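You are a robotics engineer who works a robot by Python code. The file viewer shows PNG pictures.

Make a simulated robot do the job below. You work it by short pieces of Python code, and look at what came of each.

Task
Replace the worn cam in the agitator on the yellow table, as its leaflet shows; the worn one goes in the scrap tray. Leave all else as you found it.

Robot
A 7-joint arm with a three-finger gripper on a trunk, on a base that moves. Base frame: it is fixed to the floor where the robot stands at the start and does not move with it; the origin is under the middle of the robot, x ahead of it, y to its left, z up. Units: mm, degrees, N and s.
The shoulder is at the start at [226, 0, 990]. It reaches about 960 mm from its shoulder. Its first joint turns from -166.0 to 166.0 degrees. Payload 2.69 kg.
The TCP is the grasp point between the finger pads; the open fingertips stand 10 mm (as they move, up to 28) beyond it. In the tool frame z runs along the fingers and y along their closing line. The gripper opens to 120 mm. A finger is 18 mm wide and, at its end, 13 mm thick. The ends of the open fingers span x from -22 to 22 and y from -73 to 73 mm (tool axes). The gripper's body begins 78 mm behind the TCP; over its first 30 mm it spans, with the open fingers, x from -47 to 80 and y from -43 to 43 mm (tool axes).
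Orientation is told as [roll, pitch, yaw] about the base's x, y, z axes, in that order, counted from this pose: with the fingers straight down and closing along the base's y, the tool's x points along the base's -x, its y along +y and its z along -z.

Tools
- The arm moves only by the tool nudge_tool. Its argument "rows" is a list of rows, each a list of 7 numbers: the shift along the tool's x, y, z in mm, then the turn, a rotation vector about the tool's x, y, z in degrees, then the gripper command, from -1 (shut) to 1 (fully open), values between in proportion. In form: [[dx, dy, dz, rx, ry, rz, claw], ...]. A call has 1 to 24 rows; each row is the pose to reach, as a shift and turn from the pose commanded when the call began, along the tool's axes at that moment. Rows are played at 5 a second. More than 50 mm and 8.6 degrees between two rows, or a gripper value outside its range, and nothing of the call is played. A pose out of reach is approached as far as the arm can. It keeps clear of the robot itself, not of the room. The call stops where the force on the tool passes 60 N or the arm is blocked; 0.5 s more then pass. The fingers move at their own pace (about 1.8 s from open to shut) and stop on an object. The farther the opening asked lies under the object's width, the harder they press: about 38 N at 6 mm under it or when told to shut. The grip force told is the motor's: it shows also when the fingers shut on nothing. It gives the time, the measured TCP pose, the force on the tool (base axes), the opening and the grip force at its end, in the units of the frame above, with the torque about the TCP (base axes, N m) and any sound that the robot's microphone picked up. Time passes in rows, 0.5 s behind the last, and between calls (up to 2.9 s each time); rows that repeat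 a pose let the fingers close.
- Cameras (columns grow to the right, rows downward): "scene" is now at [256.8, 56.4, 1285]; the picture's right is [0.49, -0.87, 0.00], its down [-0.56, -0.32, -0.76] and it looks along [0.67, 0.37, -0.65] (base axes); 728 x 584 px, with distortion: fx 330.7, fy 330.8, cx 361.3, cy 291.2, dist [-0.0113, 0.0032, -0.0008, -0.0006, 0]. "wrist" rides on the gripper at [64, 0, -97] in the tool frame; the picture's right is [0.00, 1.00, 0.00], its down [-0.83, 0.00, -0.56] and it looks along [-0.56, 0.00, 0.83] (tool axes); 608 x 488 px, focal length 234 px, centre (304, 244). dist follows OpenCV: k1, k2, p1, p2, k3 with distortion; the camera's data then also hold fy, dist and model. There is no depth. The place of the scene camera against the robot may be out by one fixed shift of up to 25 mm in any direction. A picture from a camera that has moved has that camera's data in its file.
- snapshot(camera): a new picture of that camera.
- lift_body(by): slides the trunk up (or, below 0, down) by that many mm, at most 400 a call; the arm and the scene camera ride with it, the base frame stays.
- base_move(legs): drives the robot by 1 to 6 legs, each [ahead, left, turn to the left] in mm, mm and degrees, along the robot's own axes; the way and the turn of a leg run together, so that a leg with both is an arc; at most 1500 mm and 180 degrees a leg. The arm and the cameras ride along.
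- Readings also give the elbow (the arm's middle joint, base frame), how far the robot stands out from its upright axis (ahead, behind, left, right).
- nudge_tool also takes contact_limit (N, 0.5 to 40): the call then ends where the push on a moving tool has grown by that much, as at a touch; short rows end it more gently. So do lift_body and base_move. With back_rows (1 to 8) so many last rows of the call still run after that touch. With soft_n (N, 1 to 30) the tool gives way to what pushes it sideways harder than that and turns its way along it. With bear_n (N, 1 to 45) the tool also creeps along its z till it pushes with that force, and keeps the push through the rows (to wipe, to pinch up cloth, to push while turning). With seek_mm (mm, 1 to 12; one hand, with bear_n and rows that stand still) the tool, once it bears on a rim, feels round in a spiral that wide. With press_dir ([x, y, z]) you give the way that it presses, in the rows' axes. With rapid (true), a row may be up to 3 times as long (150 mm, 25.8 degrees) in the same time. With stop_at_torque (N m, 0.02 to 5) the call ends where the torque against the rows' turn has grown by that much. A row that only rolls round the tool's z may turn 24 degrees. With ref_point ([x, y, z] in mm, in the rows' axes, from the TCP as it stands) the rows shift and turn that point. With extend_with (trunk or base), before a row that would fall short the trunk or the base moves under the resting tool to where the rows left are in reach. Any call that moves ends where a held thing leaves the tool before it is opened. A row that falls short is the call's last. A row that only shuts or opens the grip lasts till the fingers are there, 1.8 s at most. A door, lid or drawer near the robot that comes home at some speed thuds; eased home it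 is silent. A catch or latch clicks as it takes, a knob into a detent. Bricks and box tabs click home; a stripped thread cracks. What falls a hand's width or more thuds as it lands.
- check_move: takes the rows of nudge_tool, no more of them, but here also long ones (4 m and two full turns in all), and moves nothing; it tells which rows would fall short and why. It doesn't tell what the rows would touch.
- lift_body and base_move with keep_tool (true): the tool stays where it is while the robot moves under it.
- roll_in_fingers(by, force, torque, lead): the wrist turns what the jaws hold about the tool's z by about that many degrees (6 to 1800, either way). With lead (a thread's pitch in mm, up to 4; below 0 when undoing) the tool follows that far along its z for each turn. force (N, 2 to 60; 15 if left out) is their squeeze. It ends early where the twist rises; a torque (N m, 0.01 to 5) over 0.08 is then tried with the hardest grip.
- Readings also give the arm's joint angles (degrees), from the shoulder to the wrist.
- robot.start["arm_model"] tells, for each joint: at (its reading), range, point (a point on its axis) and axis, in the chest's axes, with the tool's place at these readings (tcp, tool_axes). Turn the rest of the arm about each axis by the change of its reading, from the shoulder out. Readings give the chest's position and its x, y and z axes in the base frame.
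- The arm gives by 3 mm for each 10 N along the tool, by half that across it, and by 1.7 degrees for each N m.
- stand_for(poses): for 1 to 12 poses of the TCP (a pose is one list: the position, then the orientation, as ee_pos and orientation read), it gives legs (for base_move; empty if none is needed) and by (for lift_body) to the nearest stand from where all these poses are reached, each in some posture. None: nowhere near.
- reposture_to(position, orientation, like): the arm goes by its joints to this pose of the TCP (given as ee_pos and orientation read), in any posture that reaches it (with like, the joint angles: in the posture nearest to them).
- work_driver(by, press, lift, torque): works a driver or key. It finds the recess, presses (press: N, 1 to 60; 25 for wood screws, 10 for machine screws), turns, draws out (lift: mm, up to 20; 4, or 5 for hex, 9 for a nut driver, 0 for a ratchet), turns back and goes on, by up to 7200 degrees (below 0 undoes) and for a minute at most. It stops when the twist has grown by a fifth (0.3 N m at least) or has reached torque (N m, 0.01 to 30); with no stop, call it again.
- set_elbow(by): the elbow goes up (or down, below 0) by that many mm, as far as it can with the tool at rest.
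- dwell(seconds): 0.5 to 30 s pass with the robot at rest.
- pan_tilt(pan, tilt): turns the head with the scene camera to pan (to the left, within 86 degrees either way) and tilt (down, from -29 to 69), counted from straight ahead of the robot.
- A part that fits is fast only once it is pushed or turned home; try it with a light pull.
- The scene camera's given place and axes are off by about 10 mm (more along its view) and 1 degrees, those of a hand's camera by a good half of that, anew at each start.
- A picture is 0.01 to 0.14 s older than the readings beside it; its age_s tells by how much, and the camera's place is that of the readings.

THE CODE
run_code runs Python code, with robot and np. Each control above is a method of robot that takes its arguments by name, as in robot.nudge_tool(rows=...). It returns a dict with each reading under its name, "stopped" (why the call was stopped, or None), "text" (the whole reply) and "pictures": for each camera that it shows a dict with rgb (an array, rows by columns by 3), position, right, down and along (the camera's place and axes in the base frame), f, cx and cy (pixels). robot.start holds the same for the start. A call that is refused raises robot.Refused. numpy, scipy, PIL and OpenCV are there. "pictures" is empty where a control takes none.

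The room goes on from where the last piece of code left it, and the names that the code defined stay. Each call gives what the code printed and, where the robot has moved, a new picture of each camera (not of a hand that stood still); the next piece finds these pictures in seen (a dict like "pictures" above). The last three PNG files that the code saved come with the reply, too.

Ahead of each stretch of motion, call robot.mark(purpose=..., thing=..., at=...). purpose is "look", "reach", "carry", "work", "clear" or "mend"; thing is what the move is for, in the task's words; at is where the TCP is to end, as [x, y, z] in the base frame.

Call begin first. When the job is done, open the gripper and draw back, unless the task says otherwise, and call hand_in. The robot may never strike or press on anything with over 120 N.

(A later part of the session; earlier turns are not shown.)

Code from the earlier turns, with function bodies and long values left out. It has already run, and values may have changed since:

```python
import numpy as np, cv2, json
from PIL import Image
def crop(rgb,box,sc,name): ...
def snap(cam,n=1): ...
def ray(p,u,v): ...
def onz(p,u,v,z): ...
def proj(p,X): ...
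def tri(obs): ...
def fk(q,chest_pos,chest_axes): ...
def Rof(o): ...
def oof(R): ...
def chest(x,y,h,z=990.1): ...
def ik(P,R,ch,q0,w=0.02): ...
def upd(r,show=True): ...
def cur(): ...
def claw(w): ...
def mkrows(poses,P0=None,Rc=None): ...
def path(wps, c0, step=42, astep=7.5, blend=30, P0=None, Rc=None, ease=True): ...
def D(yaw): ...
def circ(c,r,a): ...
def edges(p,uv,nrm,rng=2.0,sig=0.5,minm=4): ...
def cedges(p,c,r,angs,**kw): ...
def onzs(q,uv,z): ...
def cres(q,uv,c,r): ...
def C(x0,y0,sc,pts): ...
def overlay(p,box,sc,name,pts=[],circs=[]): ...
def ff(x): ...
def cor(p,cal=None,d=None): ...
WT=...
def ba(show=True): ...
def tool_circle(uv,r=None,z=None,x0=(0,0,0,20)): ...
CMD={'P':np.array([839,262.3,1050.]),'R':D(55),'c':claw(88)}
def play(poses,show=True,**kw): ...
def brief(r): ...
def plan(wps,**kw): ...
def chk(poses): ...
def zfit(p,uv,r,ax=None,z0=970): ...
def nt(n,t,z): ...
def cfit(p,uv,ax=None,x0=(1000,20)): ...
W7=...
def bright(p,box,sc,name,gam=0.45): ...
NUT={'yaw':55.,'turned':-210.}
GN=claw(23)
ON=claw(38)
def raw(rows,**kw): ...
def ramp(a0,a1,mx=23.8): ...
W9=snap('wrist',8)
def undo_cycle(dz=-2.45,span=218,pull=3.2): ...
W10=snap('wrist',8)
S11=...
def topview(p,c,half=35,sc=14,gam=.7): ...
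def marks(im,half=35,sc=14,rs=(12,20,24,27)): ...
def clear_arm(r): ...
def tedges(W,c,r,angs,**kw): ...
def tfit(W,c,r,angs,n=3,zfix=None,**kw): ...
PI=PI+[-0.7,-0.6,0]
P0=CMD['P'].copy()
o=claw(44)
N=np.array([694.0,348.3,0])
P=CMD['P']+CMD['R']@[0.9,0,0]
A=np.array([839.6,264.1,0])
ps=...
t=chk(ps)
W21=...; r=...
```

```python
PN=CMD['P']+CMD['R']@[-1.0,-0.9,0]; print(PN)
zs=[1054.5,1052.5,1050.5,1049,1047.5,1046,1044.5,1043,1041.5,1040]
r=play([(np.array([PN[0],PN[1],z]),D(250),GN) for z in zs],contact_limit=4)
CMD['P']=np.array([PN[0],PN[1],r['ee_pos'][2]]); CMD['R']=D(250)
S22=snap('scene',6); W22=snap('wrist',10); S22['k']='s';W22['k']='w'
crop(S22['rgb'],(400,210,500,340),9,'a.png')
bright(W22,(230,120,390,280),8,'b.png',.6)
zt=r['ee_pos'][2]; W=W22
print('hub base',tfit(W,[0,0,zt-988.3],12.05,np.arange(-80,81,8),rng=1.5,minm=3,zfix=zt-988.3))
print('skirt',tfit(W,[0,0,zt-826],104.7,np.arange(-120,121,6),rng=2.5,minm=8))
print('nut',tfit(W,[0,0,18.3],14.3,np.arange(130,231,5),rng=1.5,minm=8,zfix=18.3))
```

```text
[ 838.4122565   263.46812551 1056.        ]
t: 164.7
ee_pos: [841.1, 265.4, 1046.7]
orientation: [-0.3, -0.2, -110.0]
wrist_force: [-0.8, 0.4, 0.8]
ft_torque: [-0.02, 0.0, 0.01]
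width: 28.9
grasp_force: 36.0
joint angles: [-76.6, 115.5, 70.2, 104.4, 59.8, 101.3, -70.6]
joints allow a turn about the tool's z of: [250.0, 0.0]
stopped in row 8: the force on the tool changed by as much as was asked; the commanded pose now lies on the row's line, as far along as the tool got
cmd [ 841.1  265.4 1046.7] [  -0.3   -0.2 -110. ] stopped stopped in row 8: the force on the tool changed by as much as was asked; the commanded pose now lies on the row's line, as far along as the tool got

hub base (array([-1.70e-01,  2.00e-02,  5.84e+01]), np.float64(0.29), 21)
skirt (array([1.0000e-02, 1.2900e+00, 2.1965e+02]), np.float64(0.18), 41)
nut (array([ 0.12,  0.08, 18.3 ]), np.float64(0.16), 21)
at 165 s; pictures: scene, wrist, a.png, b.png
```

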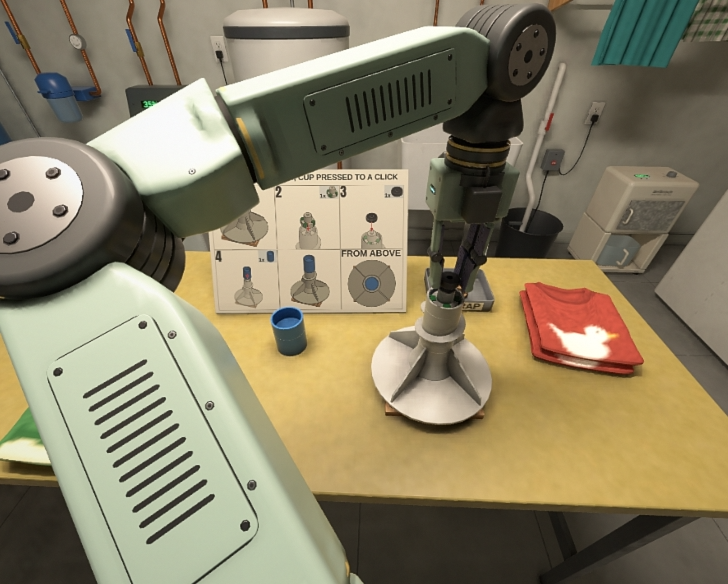

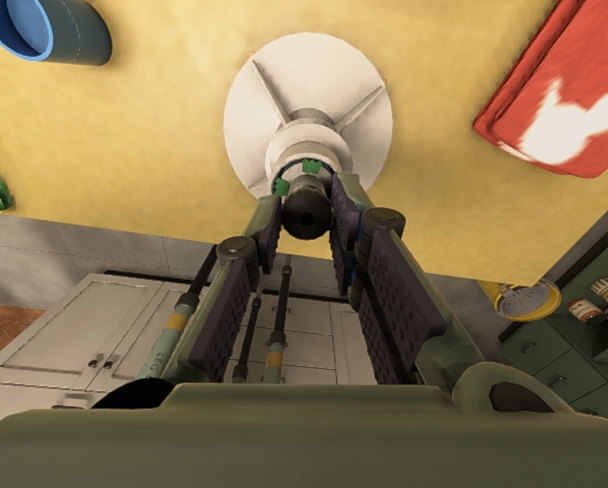

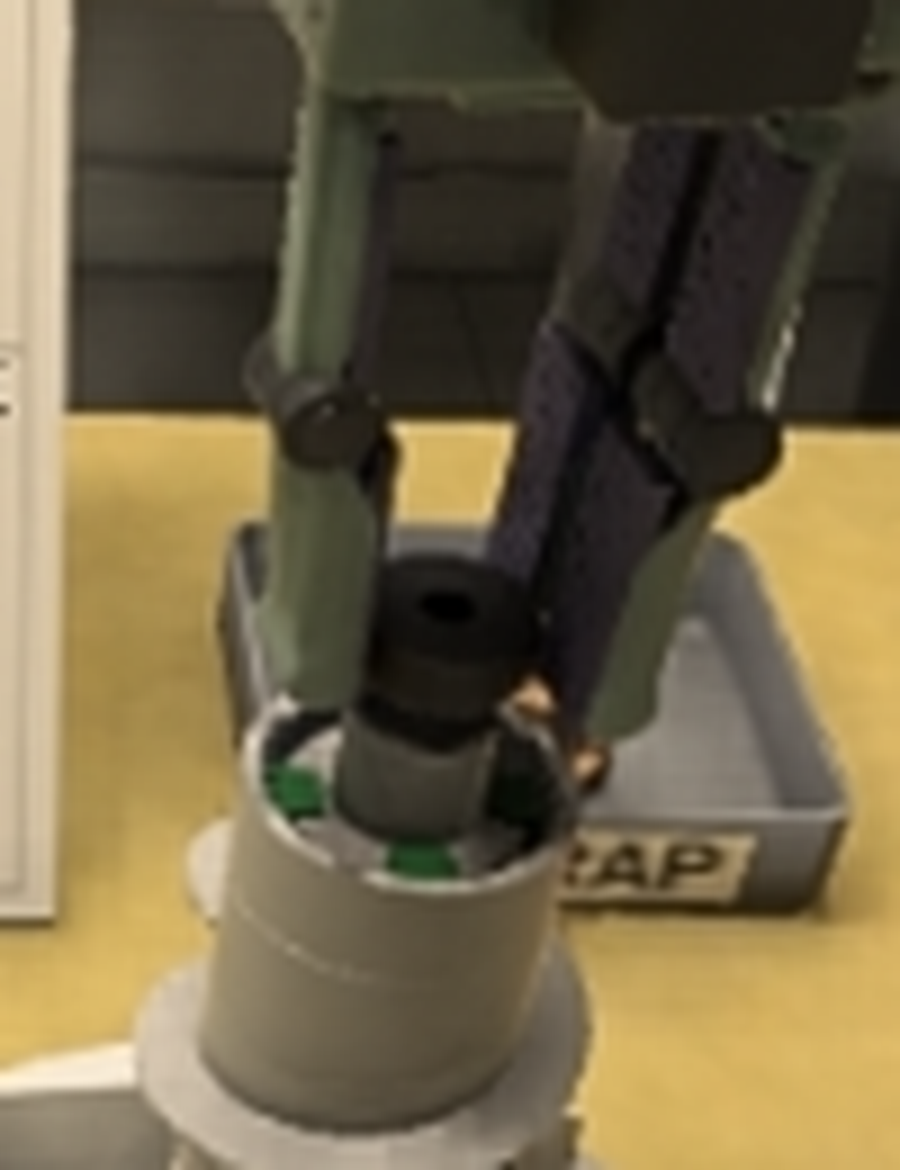

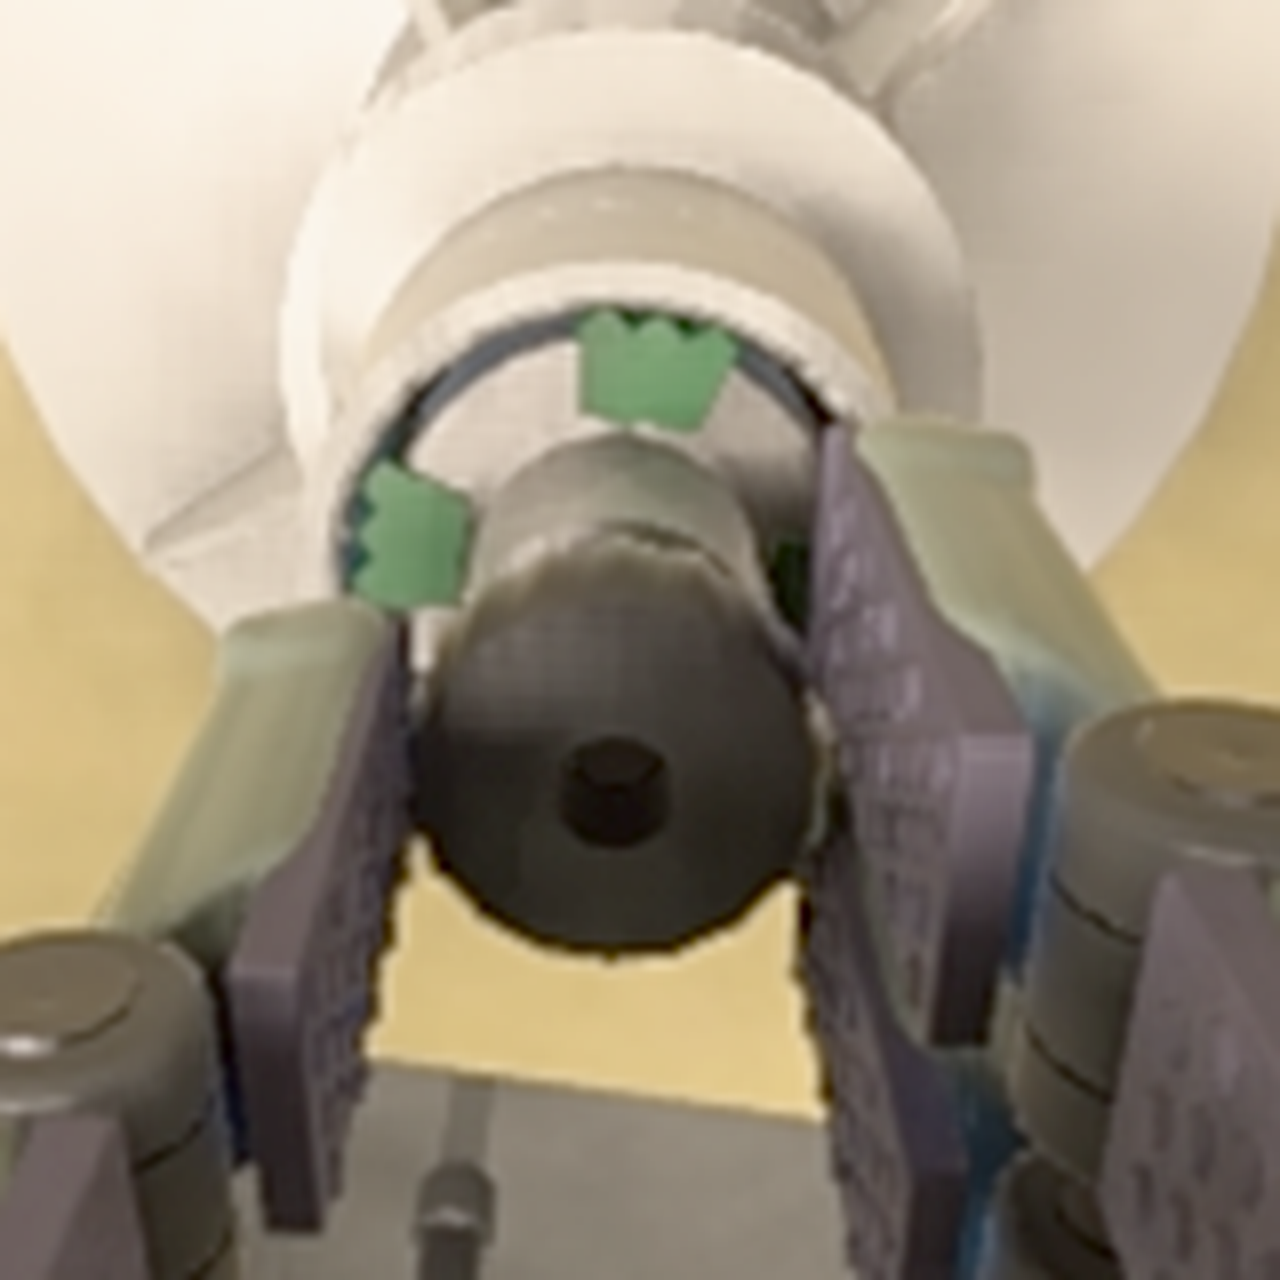

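```python
robot.mark(purpose='work',thing='nut',at=[PN[0],PN[1],1040.5])
rows=[[0,0,2.2,0,0,0,GN]]+[[0,0,2.2,0,0,a,GN] for a in ramp(0,218,20)]
r=raw(rows,stop_at_torque=0.2); brief(r); NUT['on']=218
if not r['stopped']:
    r=raw([[0,0,-3.8,0,0,0,GN]]); brief(r)
W=snap('wrist',8); bright(W,(230,120,390,280),8,'b.png',.55)
```

```text
t: 167.6
ee_pos: [840.5, 264.4, 1045.8]
orientation: [0.1, 0.2, 32.0]
wrist_force: [0.8, 0.3, 3.2]
ft_torque: [-0.04, -0.11, 0.03]
width: 28.9
grasp_force: 36.6
joint angles: [-73.1, 107.2, 64.6, 104.7, 65.6, 108.9, 143.2]
joints allow a turn about the tool's z of: [30.0, -50.0]
cmd [ 838.4  263.5 1044.5] [ 0.  0. 32.] stopped None

t: 167.9
ee_pos: [840.5, 264.4, 1045.8]
orientation: [0.1, 0.3, 32.0]
wrist_force: [-0.8, -0.4, -3.6]
ft_torque: [-0.05, -0.13, -0.03]
width: 28.9
grasp_force: 35.8
joint angles: [-73.1, 107.3, 64.6, 104.7, 65.5, 109.0, 143.2]
joints allow a turn about the tool's z of: [30.0, -50.0]
cmd [ 838.4  263.5 1048.3] [ 0.  0. 32.] stopped None
at 168 s; pictures: scene, wrist, b.png
```

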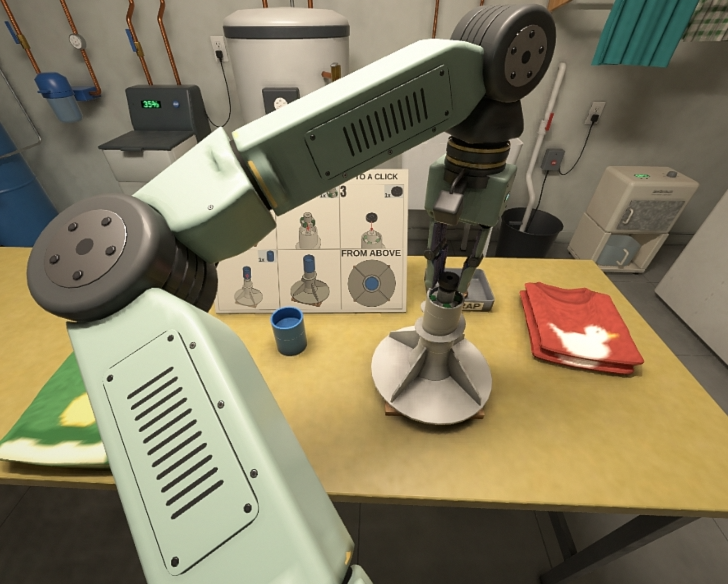

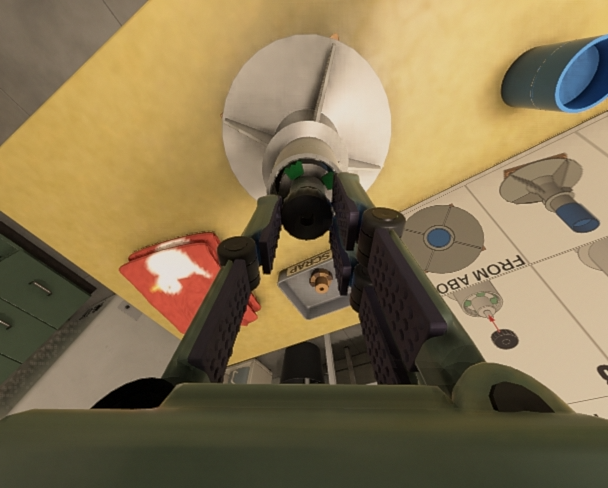

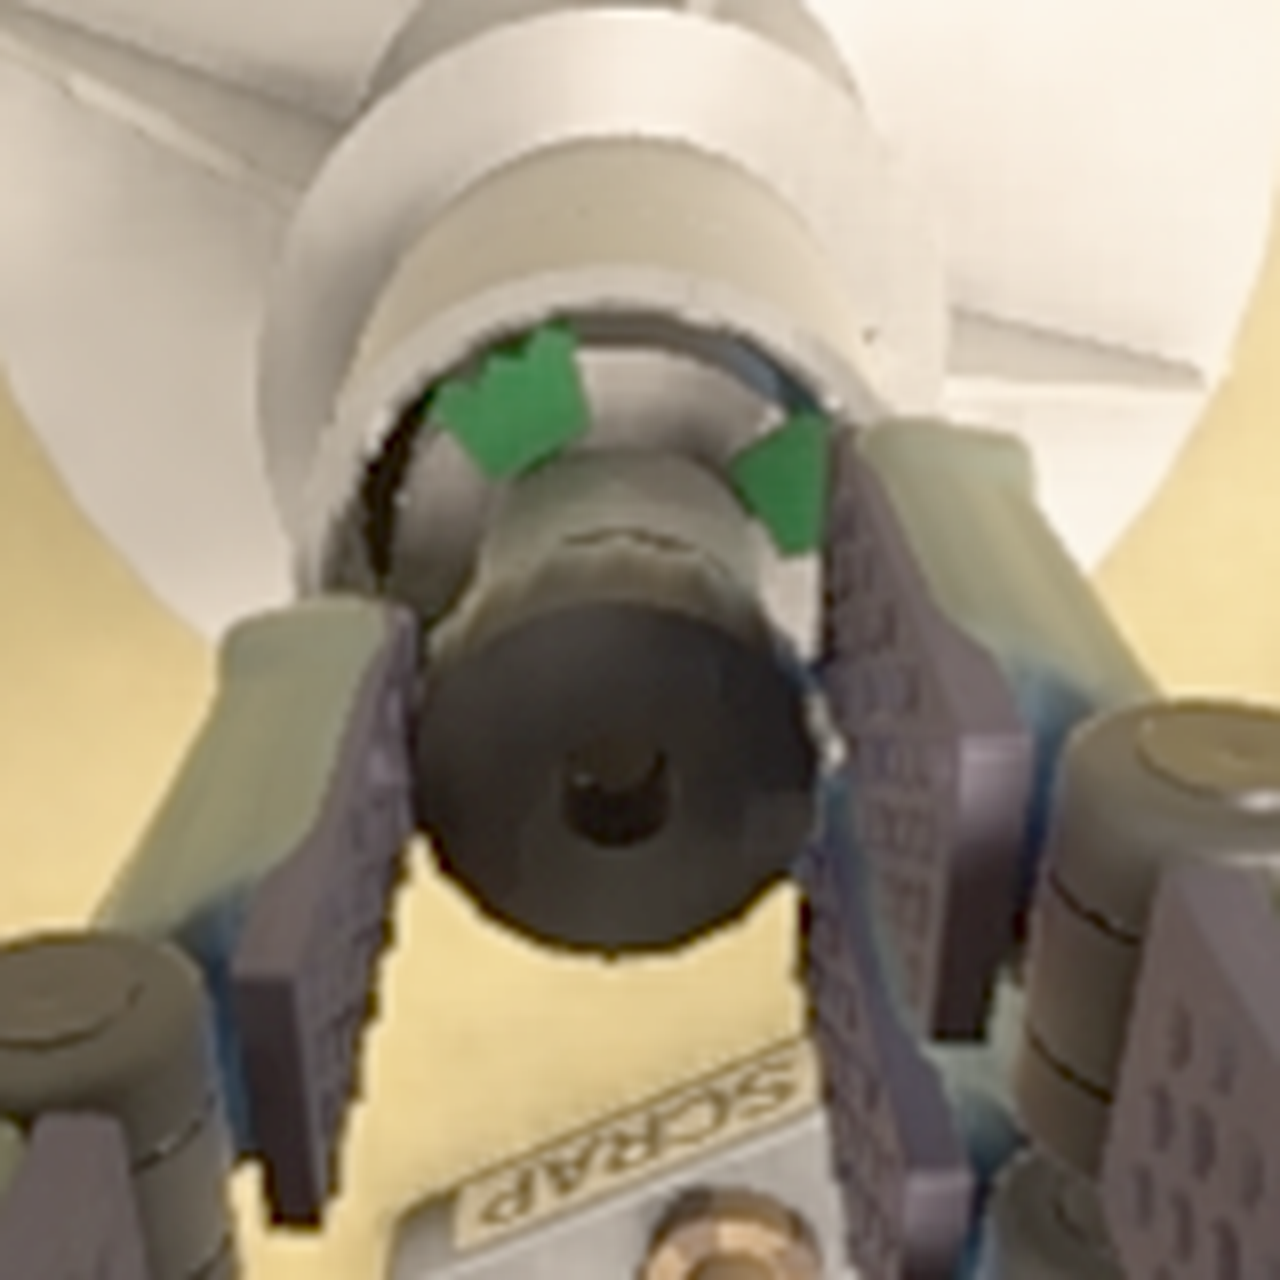

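```python
def back_rows(d,span): return [[*d,0,0,0,GN],[*d,0,0,0,ON]]+[[*d,0,0,-a,ON] for a in ramp(0,span)]+[[*d,0,0,-span,GN]]
def do_cycle(dz,dxy=(0,0),span=218):
    d=CMD['R'].T@np.array([dxy[0],dxy[1],dz])
    rows=back_rows(d,span)+[[*d,0,0,a,GN] for a in ramp(-span,0)]
    r=raw(rows); NUT['on']+=span
    print(NUT['on'],'t',r['t'],'cmd',CMD['P'].round(1),'ee',r['ee_pos'],'F',r['wrist_force'],'T',r['ft_torque'],'w',r['width'],r['grasp_force'],r.get('heard'),r['stopped'])
    return r
r=do_cycle(1044.6-CMD['P'][2],(0.4,0.2))
for i in range(3):
    if r['stopped'] or abs(r['ft_torque'][2])>0.12: break
    r=do_cycle(-0.76)
W=snap('wrist',8); bright(W,(230,120,390,280),8,'b.png',.55)
S=snap('scene',6); crop(S['rgb'],(400,230,500,350),9,'a.png')
```

```text
436 t 174.5 cmd [ 838.8  263.7 1044.6] ee [841.0, 262.9, 1044.2] F [-1.1, -1.0, -2.7] T [0.03, -0.06, -0.03] w 28.9 28.3 None None
654 t 180.5 cmd [ 838.8  263.7 1043.8] ee [841.4, 262.8, 1044.1] F [1.1, -0.2, 0.3] T [-0.02, -0.01, 0.0] w 28.9 29.0 None None
872 t 186.6 cmd [ 838.8  263.7 1043.1] ee [840.7, 263.5, 1043.5] F [-0.9, 1.2, 0.9] T [0.07, 0.02, 0.02] w 29.4 28.5 None None
1090 t 192.6 cmd [ 838.8  263.7 1042.3] ee [840.5, 264.1, 1041.9] F [-0.5, 0.2, 0.3] T [0.0, 0.03, -0.05] w 29.0 28.5 None None
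at 193 s; pictures: scene, wrist, b.png, a.png
```

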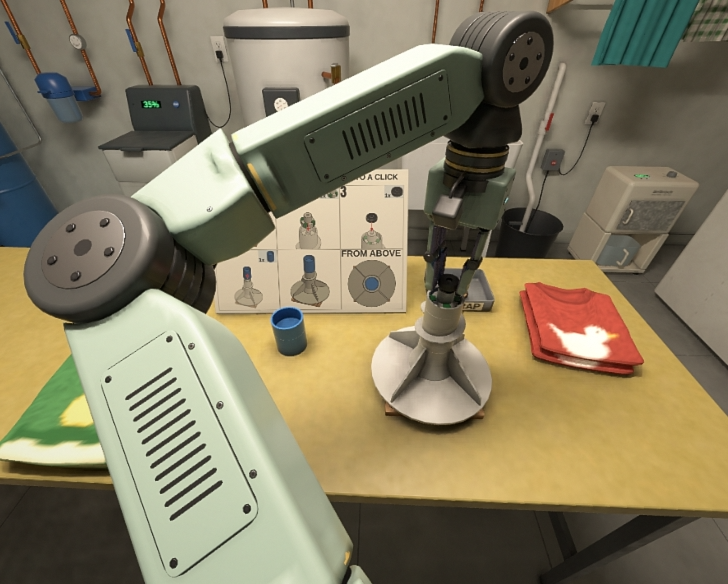

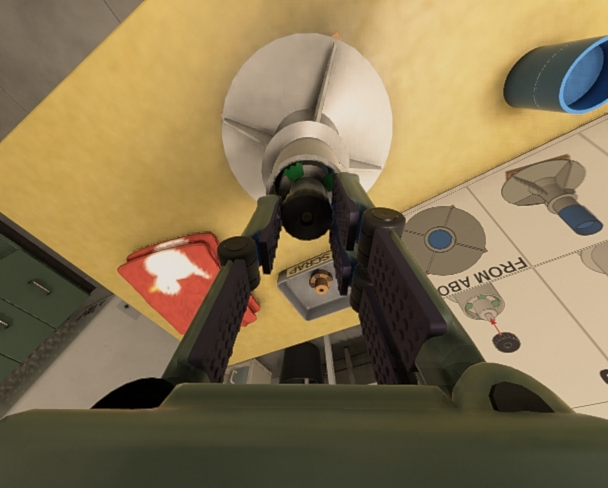

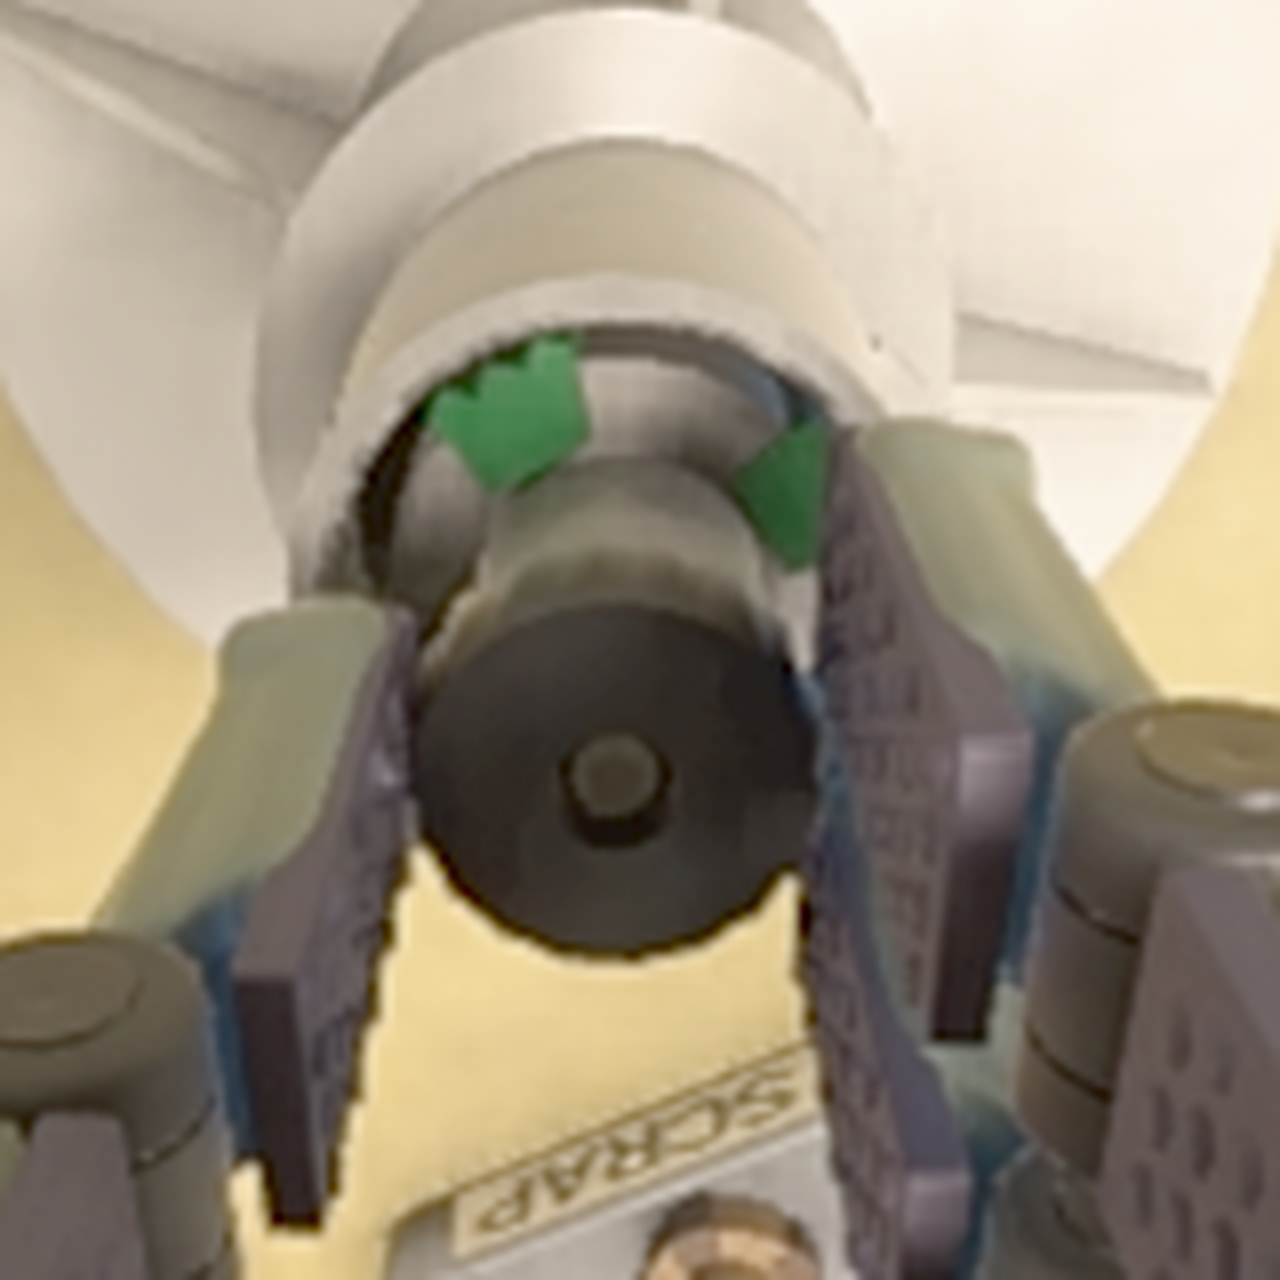

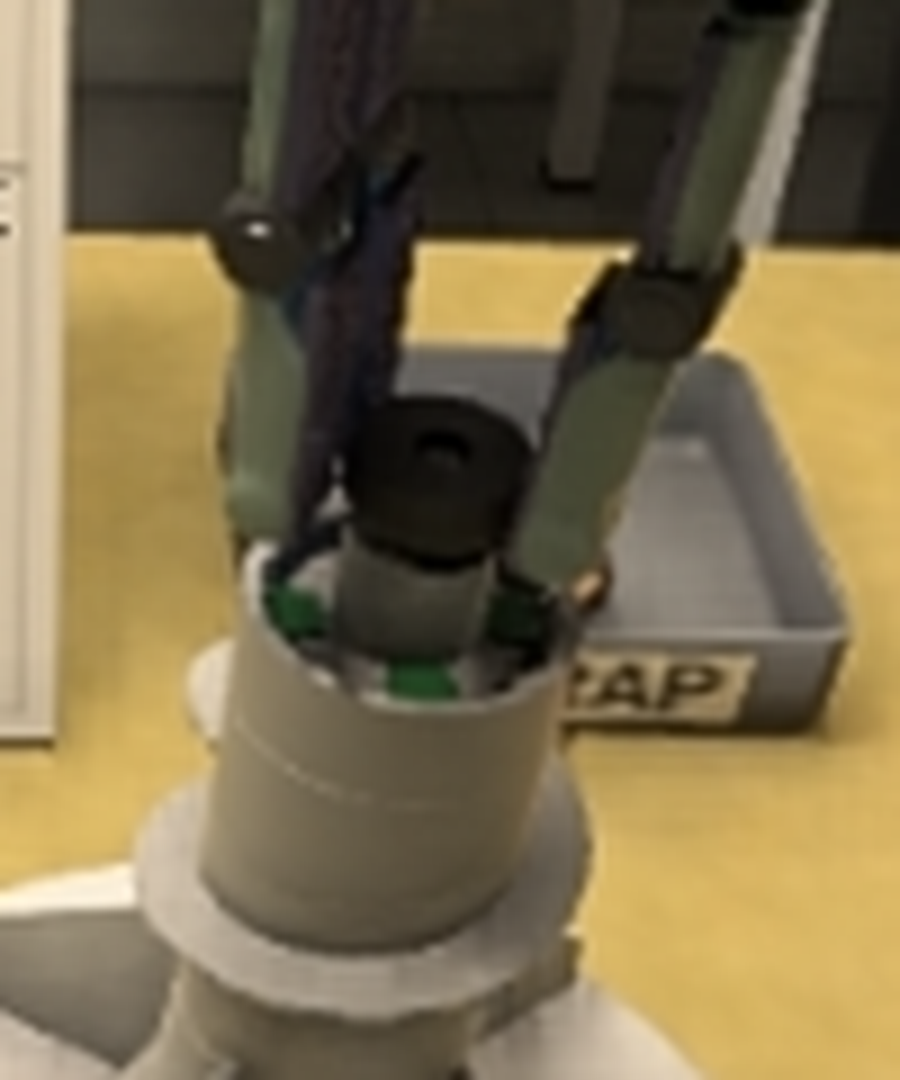

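```python
def torque_cycle(dz,step,tq,span=218):
    d=CMD['R'].T@np.array([0,0,dz])
    r=raw(back_rows(d,span)); Pk=CMD['P'].copy(); y0=r['orientation'][2]%360
    r=raw([[0,0,0,0,0,a,GN] for a in ramp(0,span,step)],stop_at_torque=tq)
    y1=r['orientation'][2]%360; NUT['on']+=y0-y1
    if r['stopped']: CMD['P']=Pk; CMD['R']=D(y1)
    print('turned',y0-y1,'total',NUT['on']); brief(r)
    return r
r=torque_cycle(-0.9,18,0.15)
if not r['stopped']: r=torque_cycle(-0.7,10,0.15)
W=snap('wrist',8); bright(W,(230,120,390,280),8,'b.png',.55)
```

```text
turned 218.3 total 1308.3
t: 200.1
ee_pos: [839.9, 263.2, 1040.4]
orientation: [-0.1, 0.2, 32.0]
wrist_force: [-1.5, -1.6, 0.1]
ft_torque: [-0.02, -0.04, 0.04]
width: 29.0
grasp_force: 29.4
joint angles: [-74.5, 109.5, 66.6, 105.2, 64.0, 106.0, 144.3]
joints allow a turn about the tool's z of: [30.0, -40.0]
cmd [ 838.8  263.7 1041.4] [ 0.  0. 32.] stopped None

turned 123.1 total 1431.3999999999999
t: 207.8
ee_pos: [841.1, 265.0, 1040.0]
orientation: [0.2, -0.4, 127.0]
wrist_force: [-0.9, -0.3, 0.1]
ft_torque: [0.1, -0.01, -0.12]
width: 29.0
grasp_force: 27.5
joint angles: [-74.5, 109.6, 67.2, 105.5, 64.4, 105.6, 49.4]
joints allow a turn about the tool's z of: [120.0, -40.0]
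stopped in row 14: the torque grew by the amount asked; the commanded pose is now the measured one
cmd [ 838.8  263.7 1040.7] [  0.   0. 127.] stopped stopped in row 14: the torque grew by the amount asked; the commanded pose is now the measured one
at 208 s; pictures: scene, wrist, b.png
```

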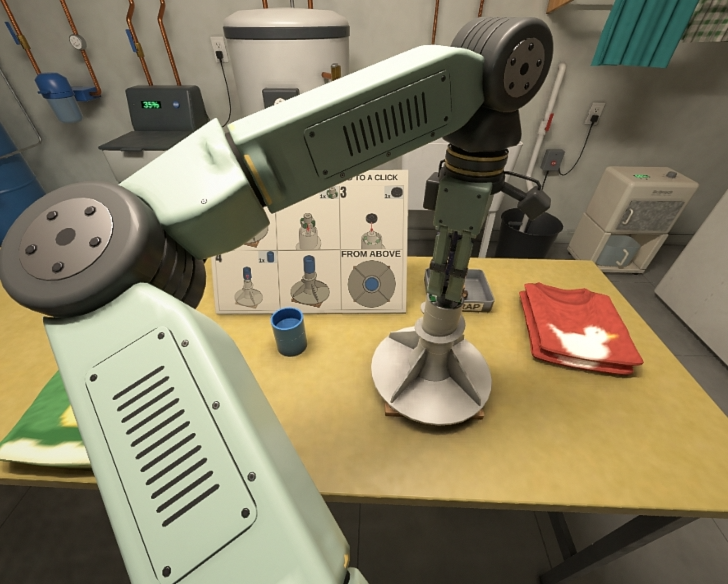

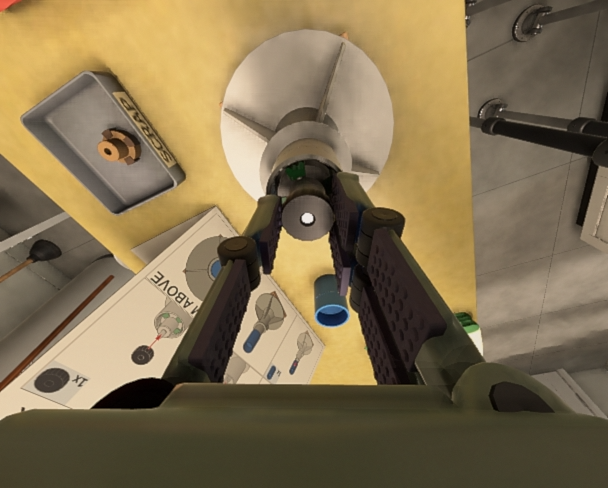

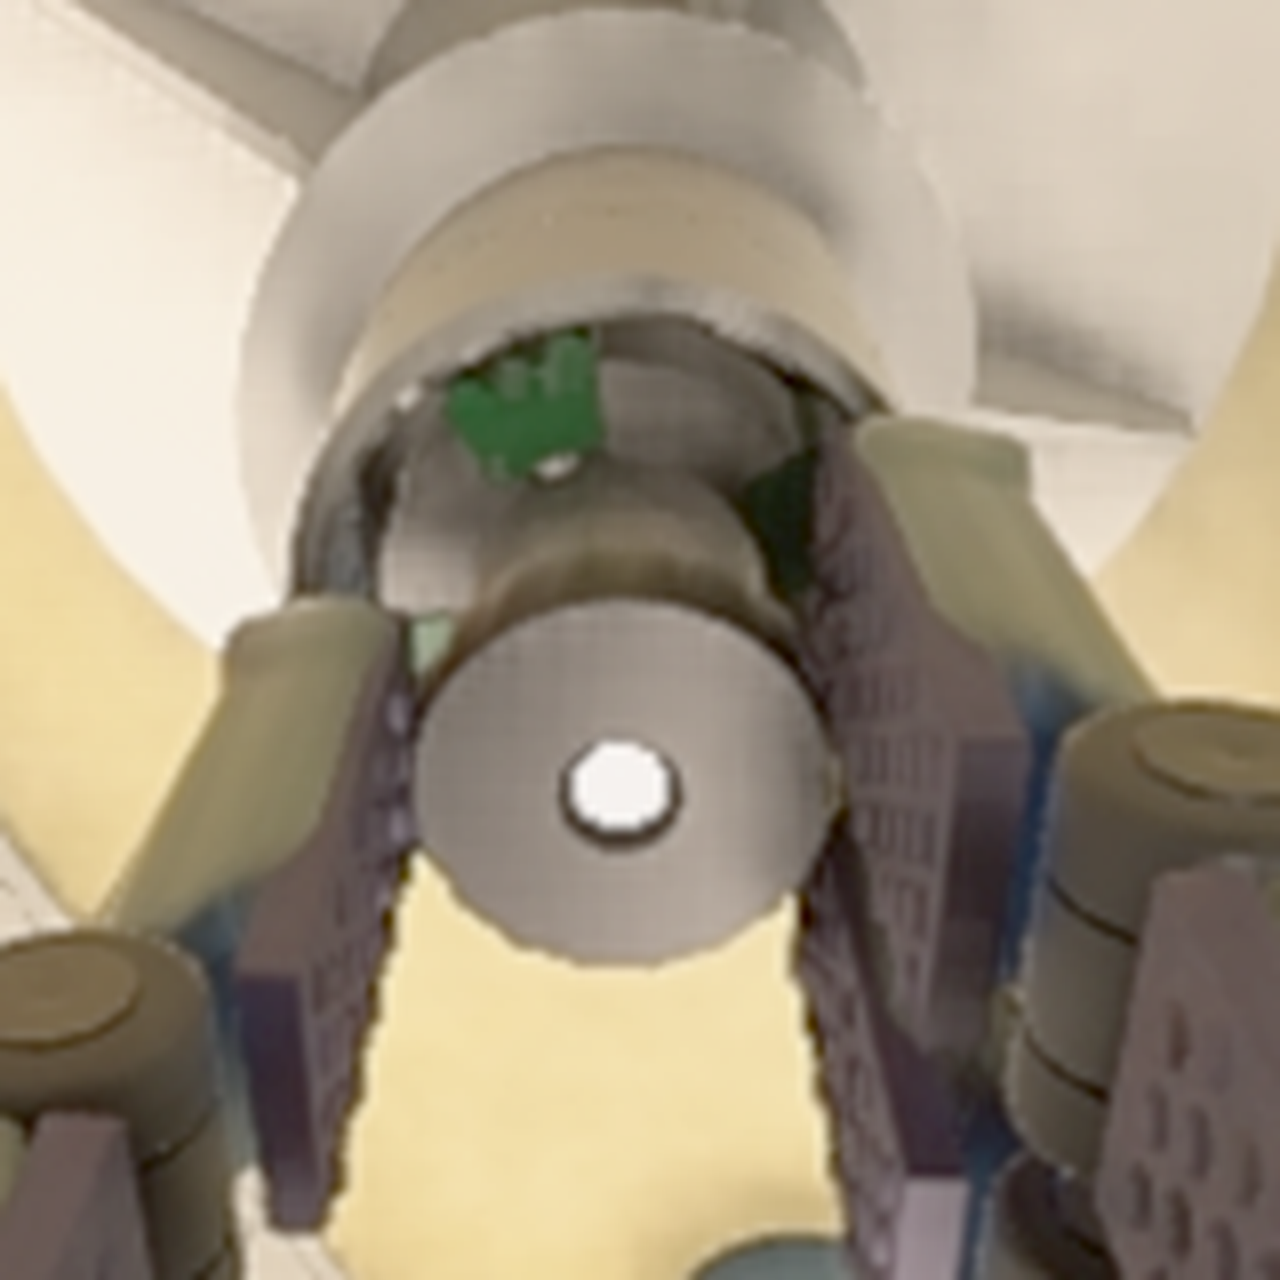

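```python
CMD['P'],CMD['R']=cur(); GH=claw(15)
for i in range(6):
    r=raw([[0,0,0,0,0,a,GH] for a in (1,2,3)])
    print(r['orientation'],r['ft_torque'],r['wrist_force'],r['width'],r['grasp_force'],r.get('heard'),r['stopped'])
    if abs(r['ft_torque'][2])>0.45 or r['stopped'] or r.get('heard'): break
W23=snap('wrist',8); bright(W23,(230,120,390,280),8,'b.png',.55)
```

```text
[0.1, -0.4, 124.8] [0.04, 0.03, 0.2] [-0.6, -0.9, -0.7] 29.0 37.5 None None
[0.2, -0.5, 121.7] [-0.06, 0.01, 0.18] [0.1, 0.3, 1.0] 29.0 37.6 None None
[0.2, -0.4, 118.8] [-0.05, 0.02, 0.21] [0.7, -0.4, 0.4] 29.0 37.1 None None
[0.1, -0.3, 115.9] [-0.02, 0.02, 0.23] [-0.8, -0.7, 0.0] 29.0 37.5 None None
[0.1, -0.3, 112.7] [0.04, 0.01, 0.14] [0.3, 0.2, 0.2] 29.0 37.7 None None
[0.1, -0.3, 110.0] [0.0, -0.02, 0.21] [0.0, -0.6, 0.4] 29.0 37.3 None None
at 213 s; pictures: scene, wrist, b.png
```

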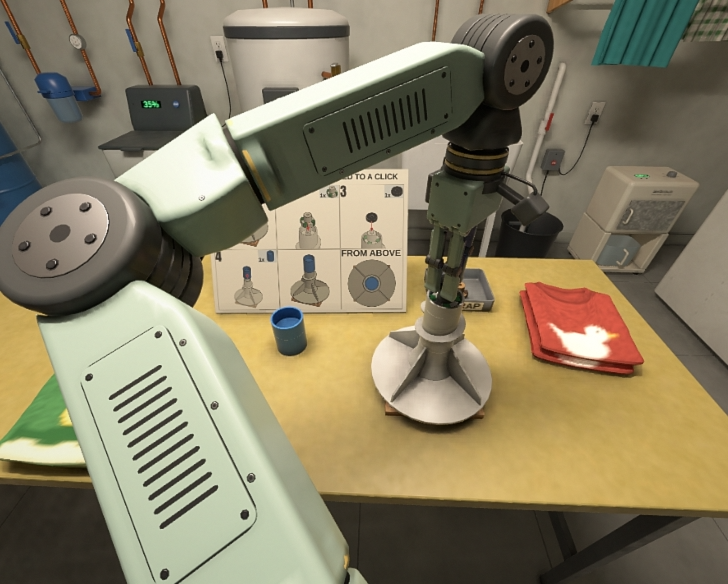

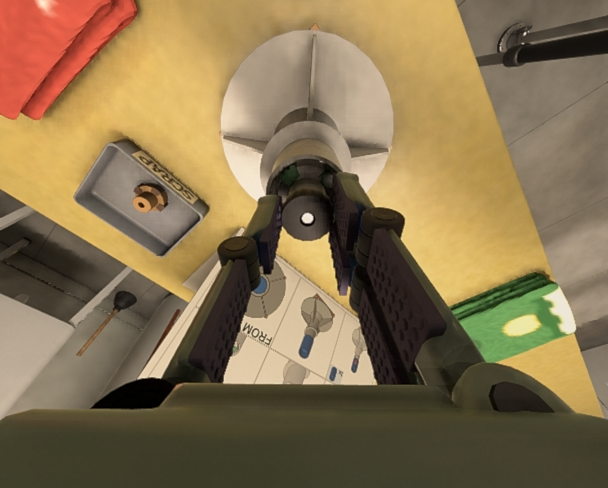

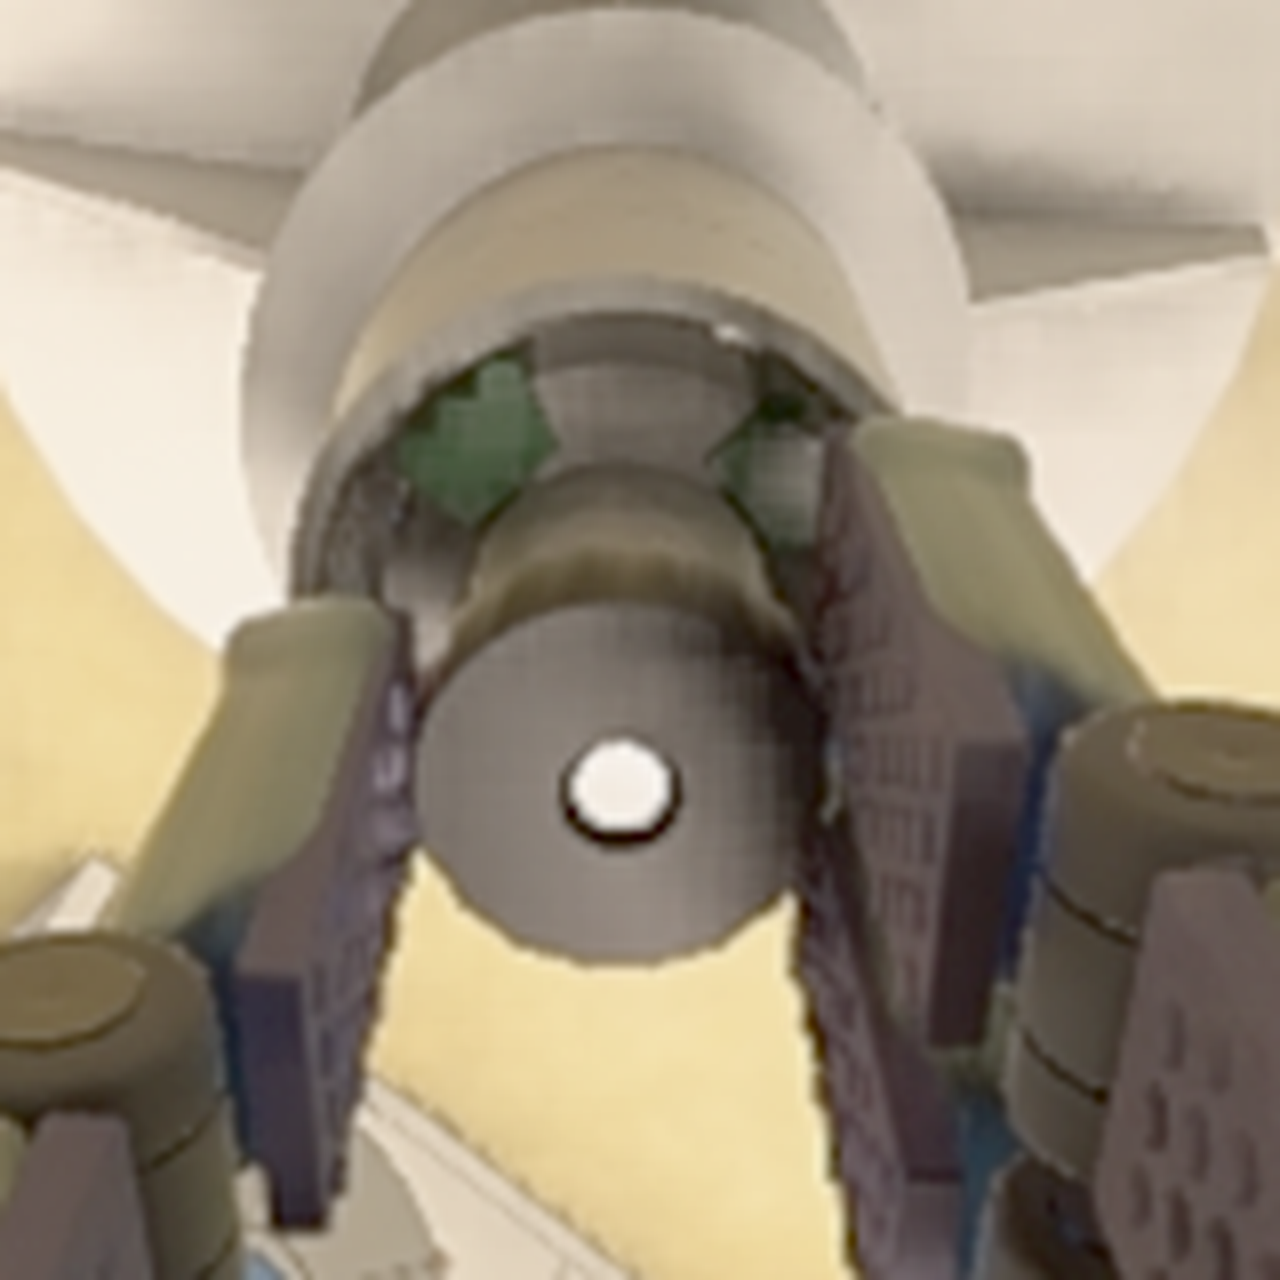

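```python
y0=r['orientation'][2]
r=raw([[0,0,0,0,0,3.0*(i+1),GH] for i in range(24)],stop_at_torque=0.25); brief(r)
NUT['on']=1431.4+127-r['orientation'][2]; print(NUT['on'])
W24=snap('wrist',8); bright(W24,(230,120,390,280),8,'b.png',.55)
```

```text
t: 221.2
ee_pos: [840.9, 263.7, 1037.8]
orientation: [0.1, 0.2, 38.4]
wrist_force: [-0.3, -3.9, -0.5]
ft_torque: [-0.11, -0.03, 0.47]
width: 29.0
grasp_force: 37.2
joint angles: [-74.2, 108.5, 66.5, 105.6, 64.9, 106.4, 137.5]
joints allow a turn about the tool's z of: [30.0, -40.0]
cmd [ 841.1  265.  1040. ] [ 0.4  0.2 37. ] stopped None

1520.0
at 221 s; pictures: scene, wrist, b.png
```

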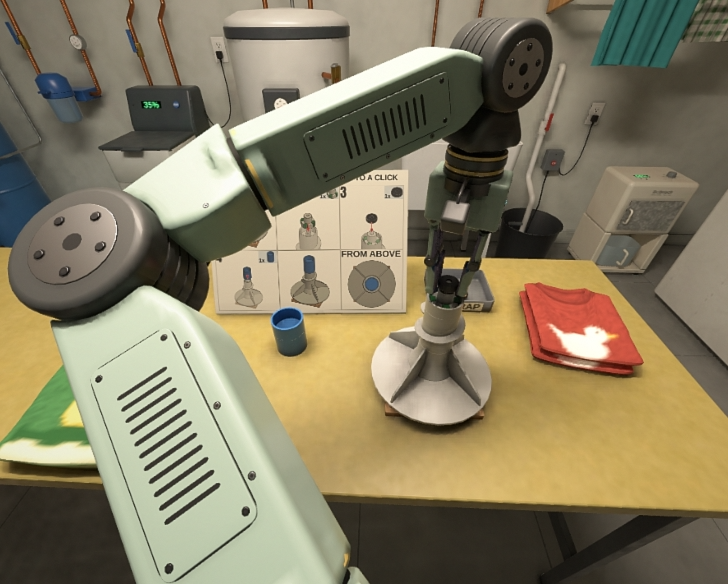

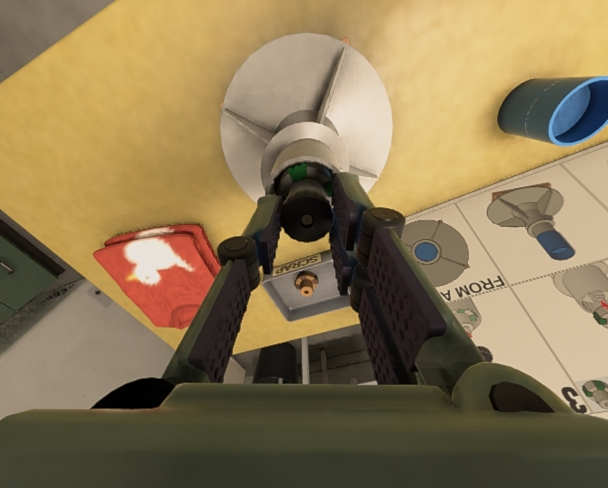

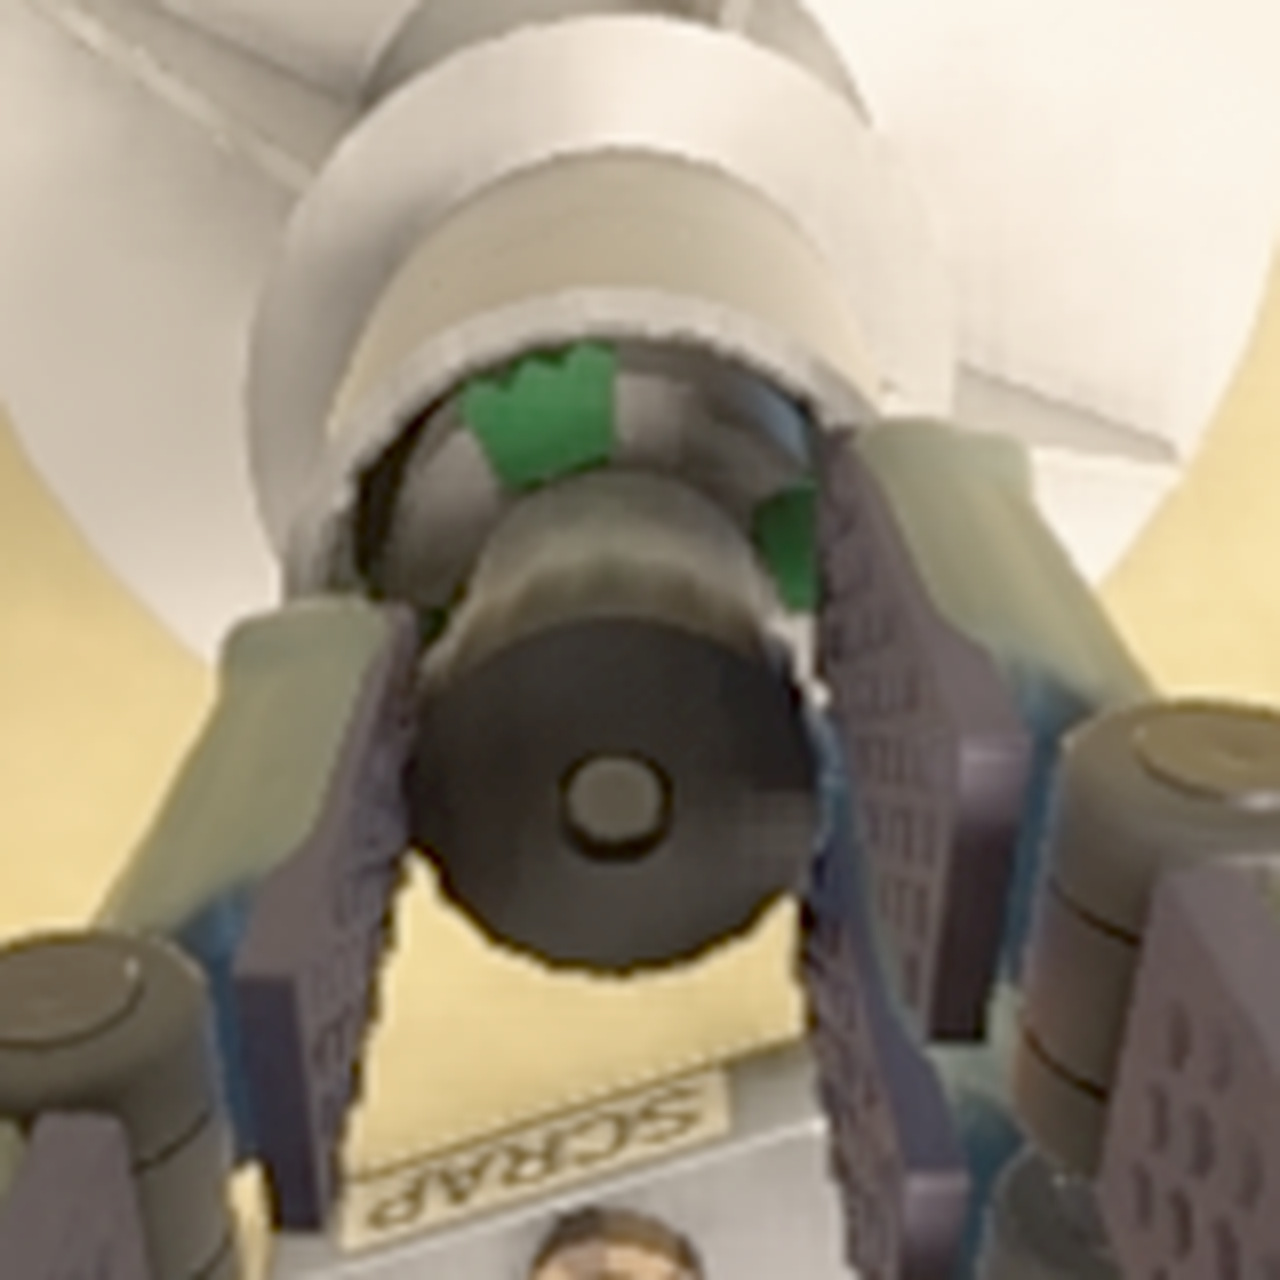

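```python
def knurl(W,name=None):
    c=tfit(W,[0,0,17.5],14.2,np.arange(125,236,4),rng=2,minm=8,zfix=17.5)[0]
    angs=np.arange(128,233,1.5); uv=tedges(W,c,14.2,angs,rng=1.5,minm=8)
    Xp,_=onzs(cor(WT),uv,c[2]); a=np.arctan2(Xp[:,1]-c[1],Xp[:,0]-c[0])%(2*np.pi); rr=np.hypot(Xp[:,0]-c[0],Xp[:,1]-c[1])
    out=[]
    for n in range(14,26):
        Am=np.stack([np.cos(n*(a-np.pi)),np.sin(n*(a-np.pi)),np.ones_like(a),np.cos(a),np.sin(a)],1); k=np.linalg.lstsq(Am,rr,rcond=None)[0]
        out.append((round(np.hypot(*k[:2]),3),n,round(np.degrees(np.arctan2(k[1],k[0]))/n,1)))
    return max(out),c
W24=snap('wrist',16)
r=raw([[0,0,0,0,0,1.5*(i+1),GH] for i in range(6)],stop_at_torque=0.3); brief(r)
W25=snap('wrist',16)
for nm,W in (('start',W7),('23',W23),('24',W24),('25',W25)): print(nm,knurl(W))
f_=lambda W:np.array(Image.fromarray((255*(W['rgb']/255.)**.5).astype(np.uint8)).crop((275,180,340,250)).resize((780,840),Image.LANCZOS))
Image.fromarray(np.hstack([f_(W24),f_(W25)])).save('a.png')
```

```text
t: 222.8
ee_pos: [841.0, 263.8, 1037.7]
orientation: [0.1, 0.2, 29.0]
wrist_force: [-1.6, -3.5, 0.8]
ft_torque: [0.01, 0.0, 0.44]
width: 29.0
grasp_force: 36.6
joint angles: [-73.5, 107.0, 65.5, 105.5, 65.9, 107.9, 146.2]
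joints allow a turn about the tool's z of: [20.0, -50.0]
cmd [ 841.1  265.  1040. ] [ 0.4  0.3 28. ] stopped None

start ((np.float64(0.115), 18, np.float64(3.6)), array([ 0.19, -0.16, 17.5 ]))
23 ((np.float64(0.13), 17, np.float64(10.4)), array([-0.24,  0.41, 17.5 ]))
24 ((np.float64(0.146), 18, np.float64(-2.2)), array([-1.09e+00,  1.00e-02,  1.75e+01]))
25 ((np.float64(0.11), 18, np.float64(-6.0)), array([-0.94,  0.13, 17.5 ]))
at 223 s; pictures: scene, wrist, a.png
```

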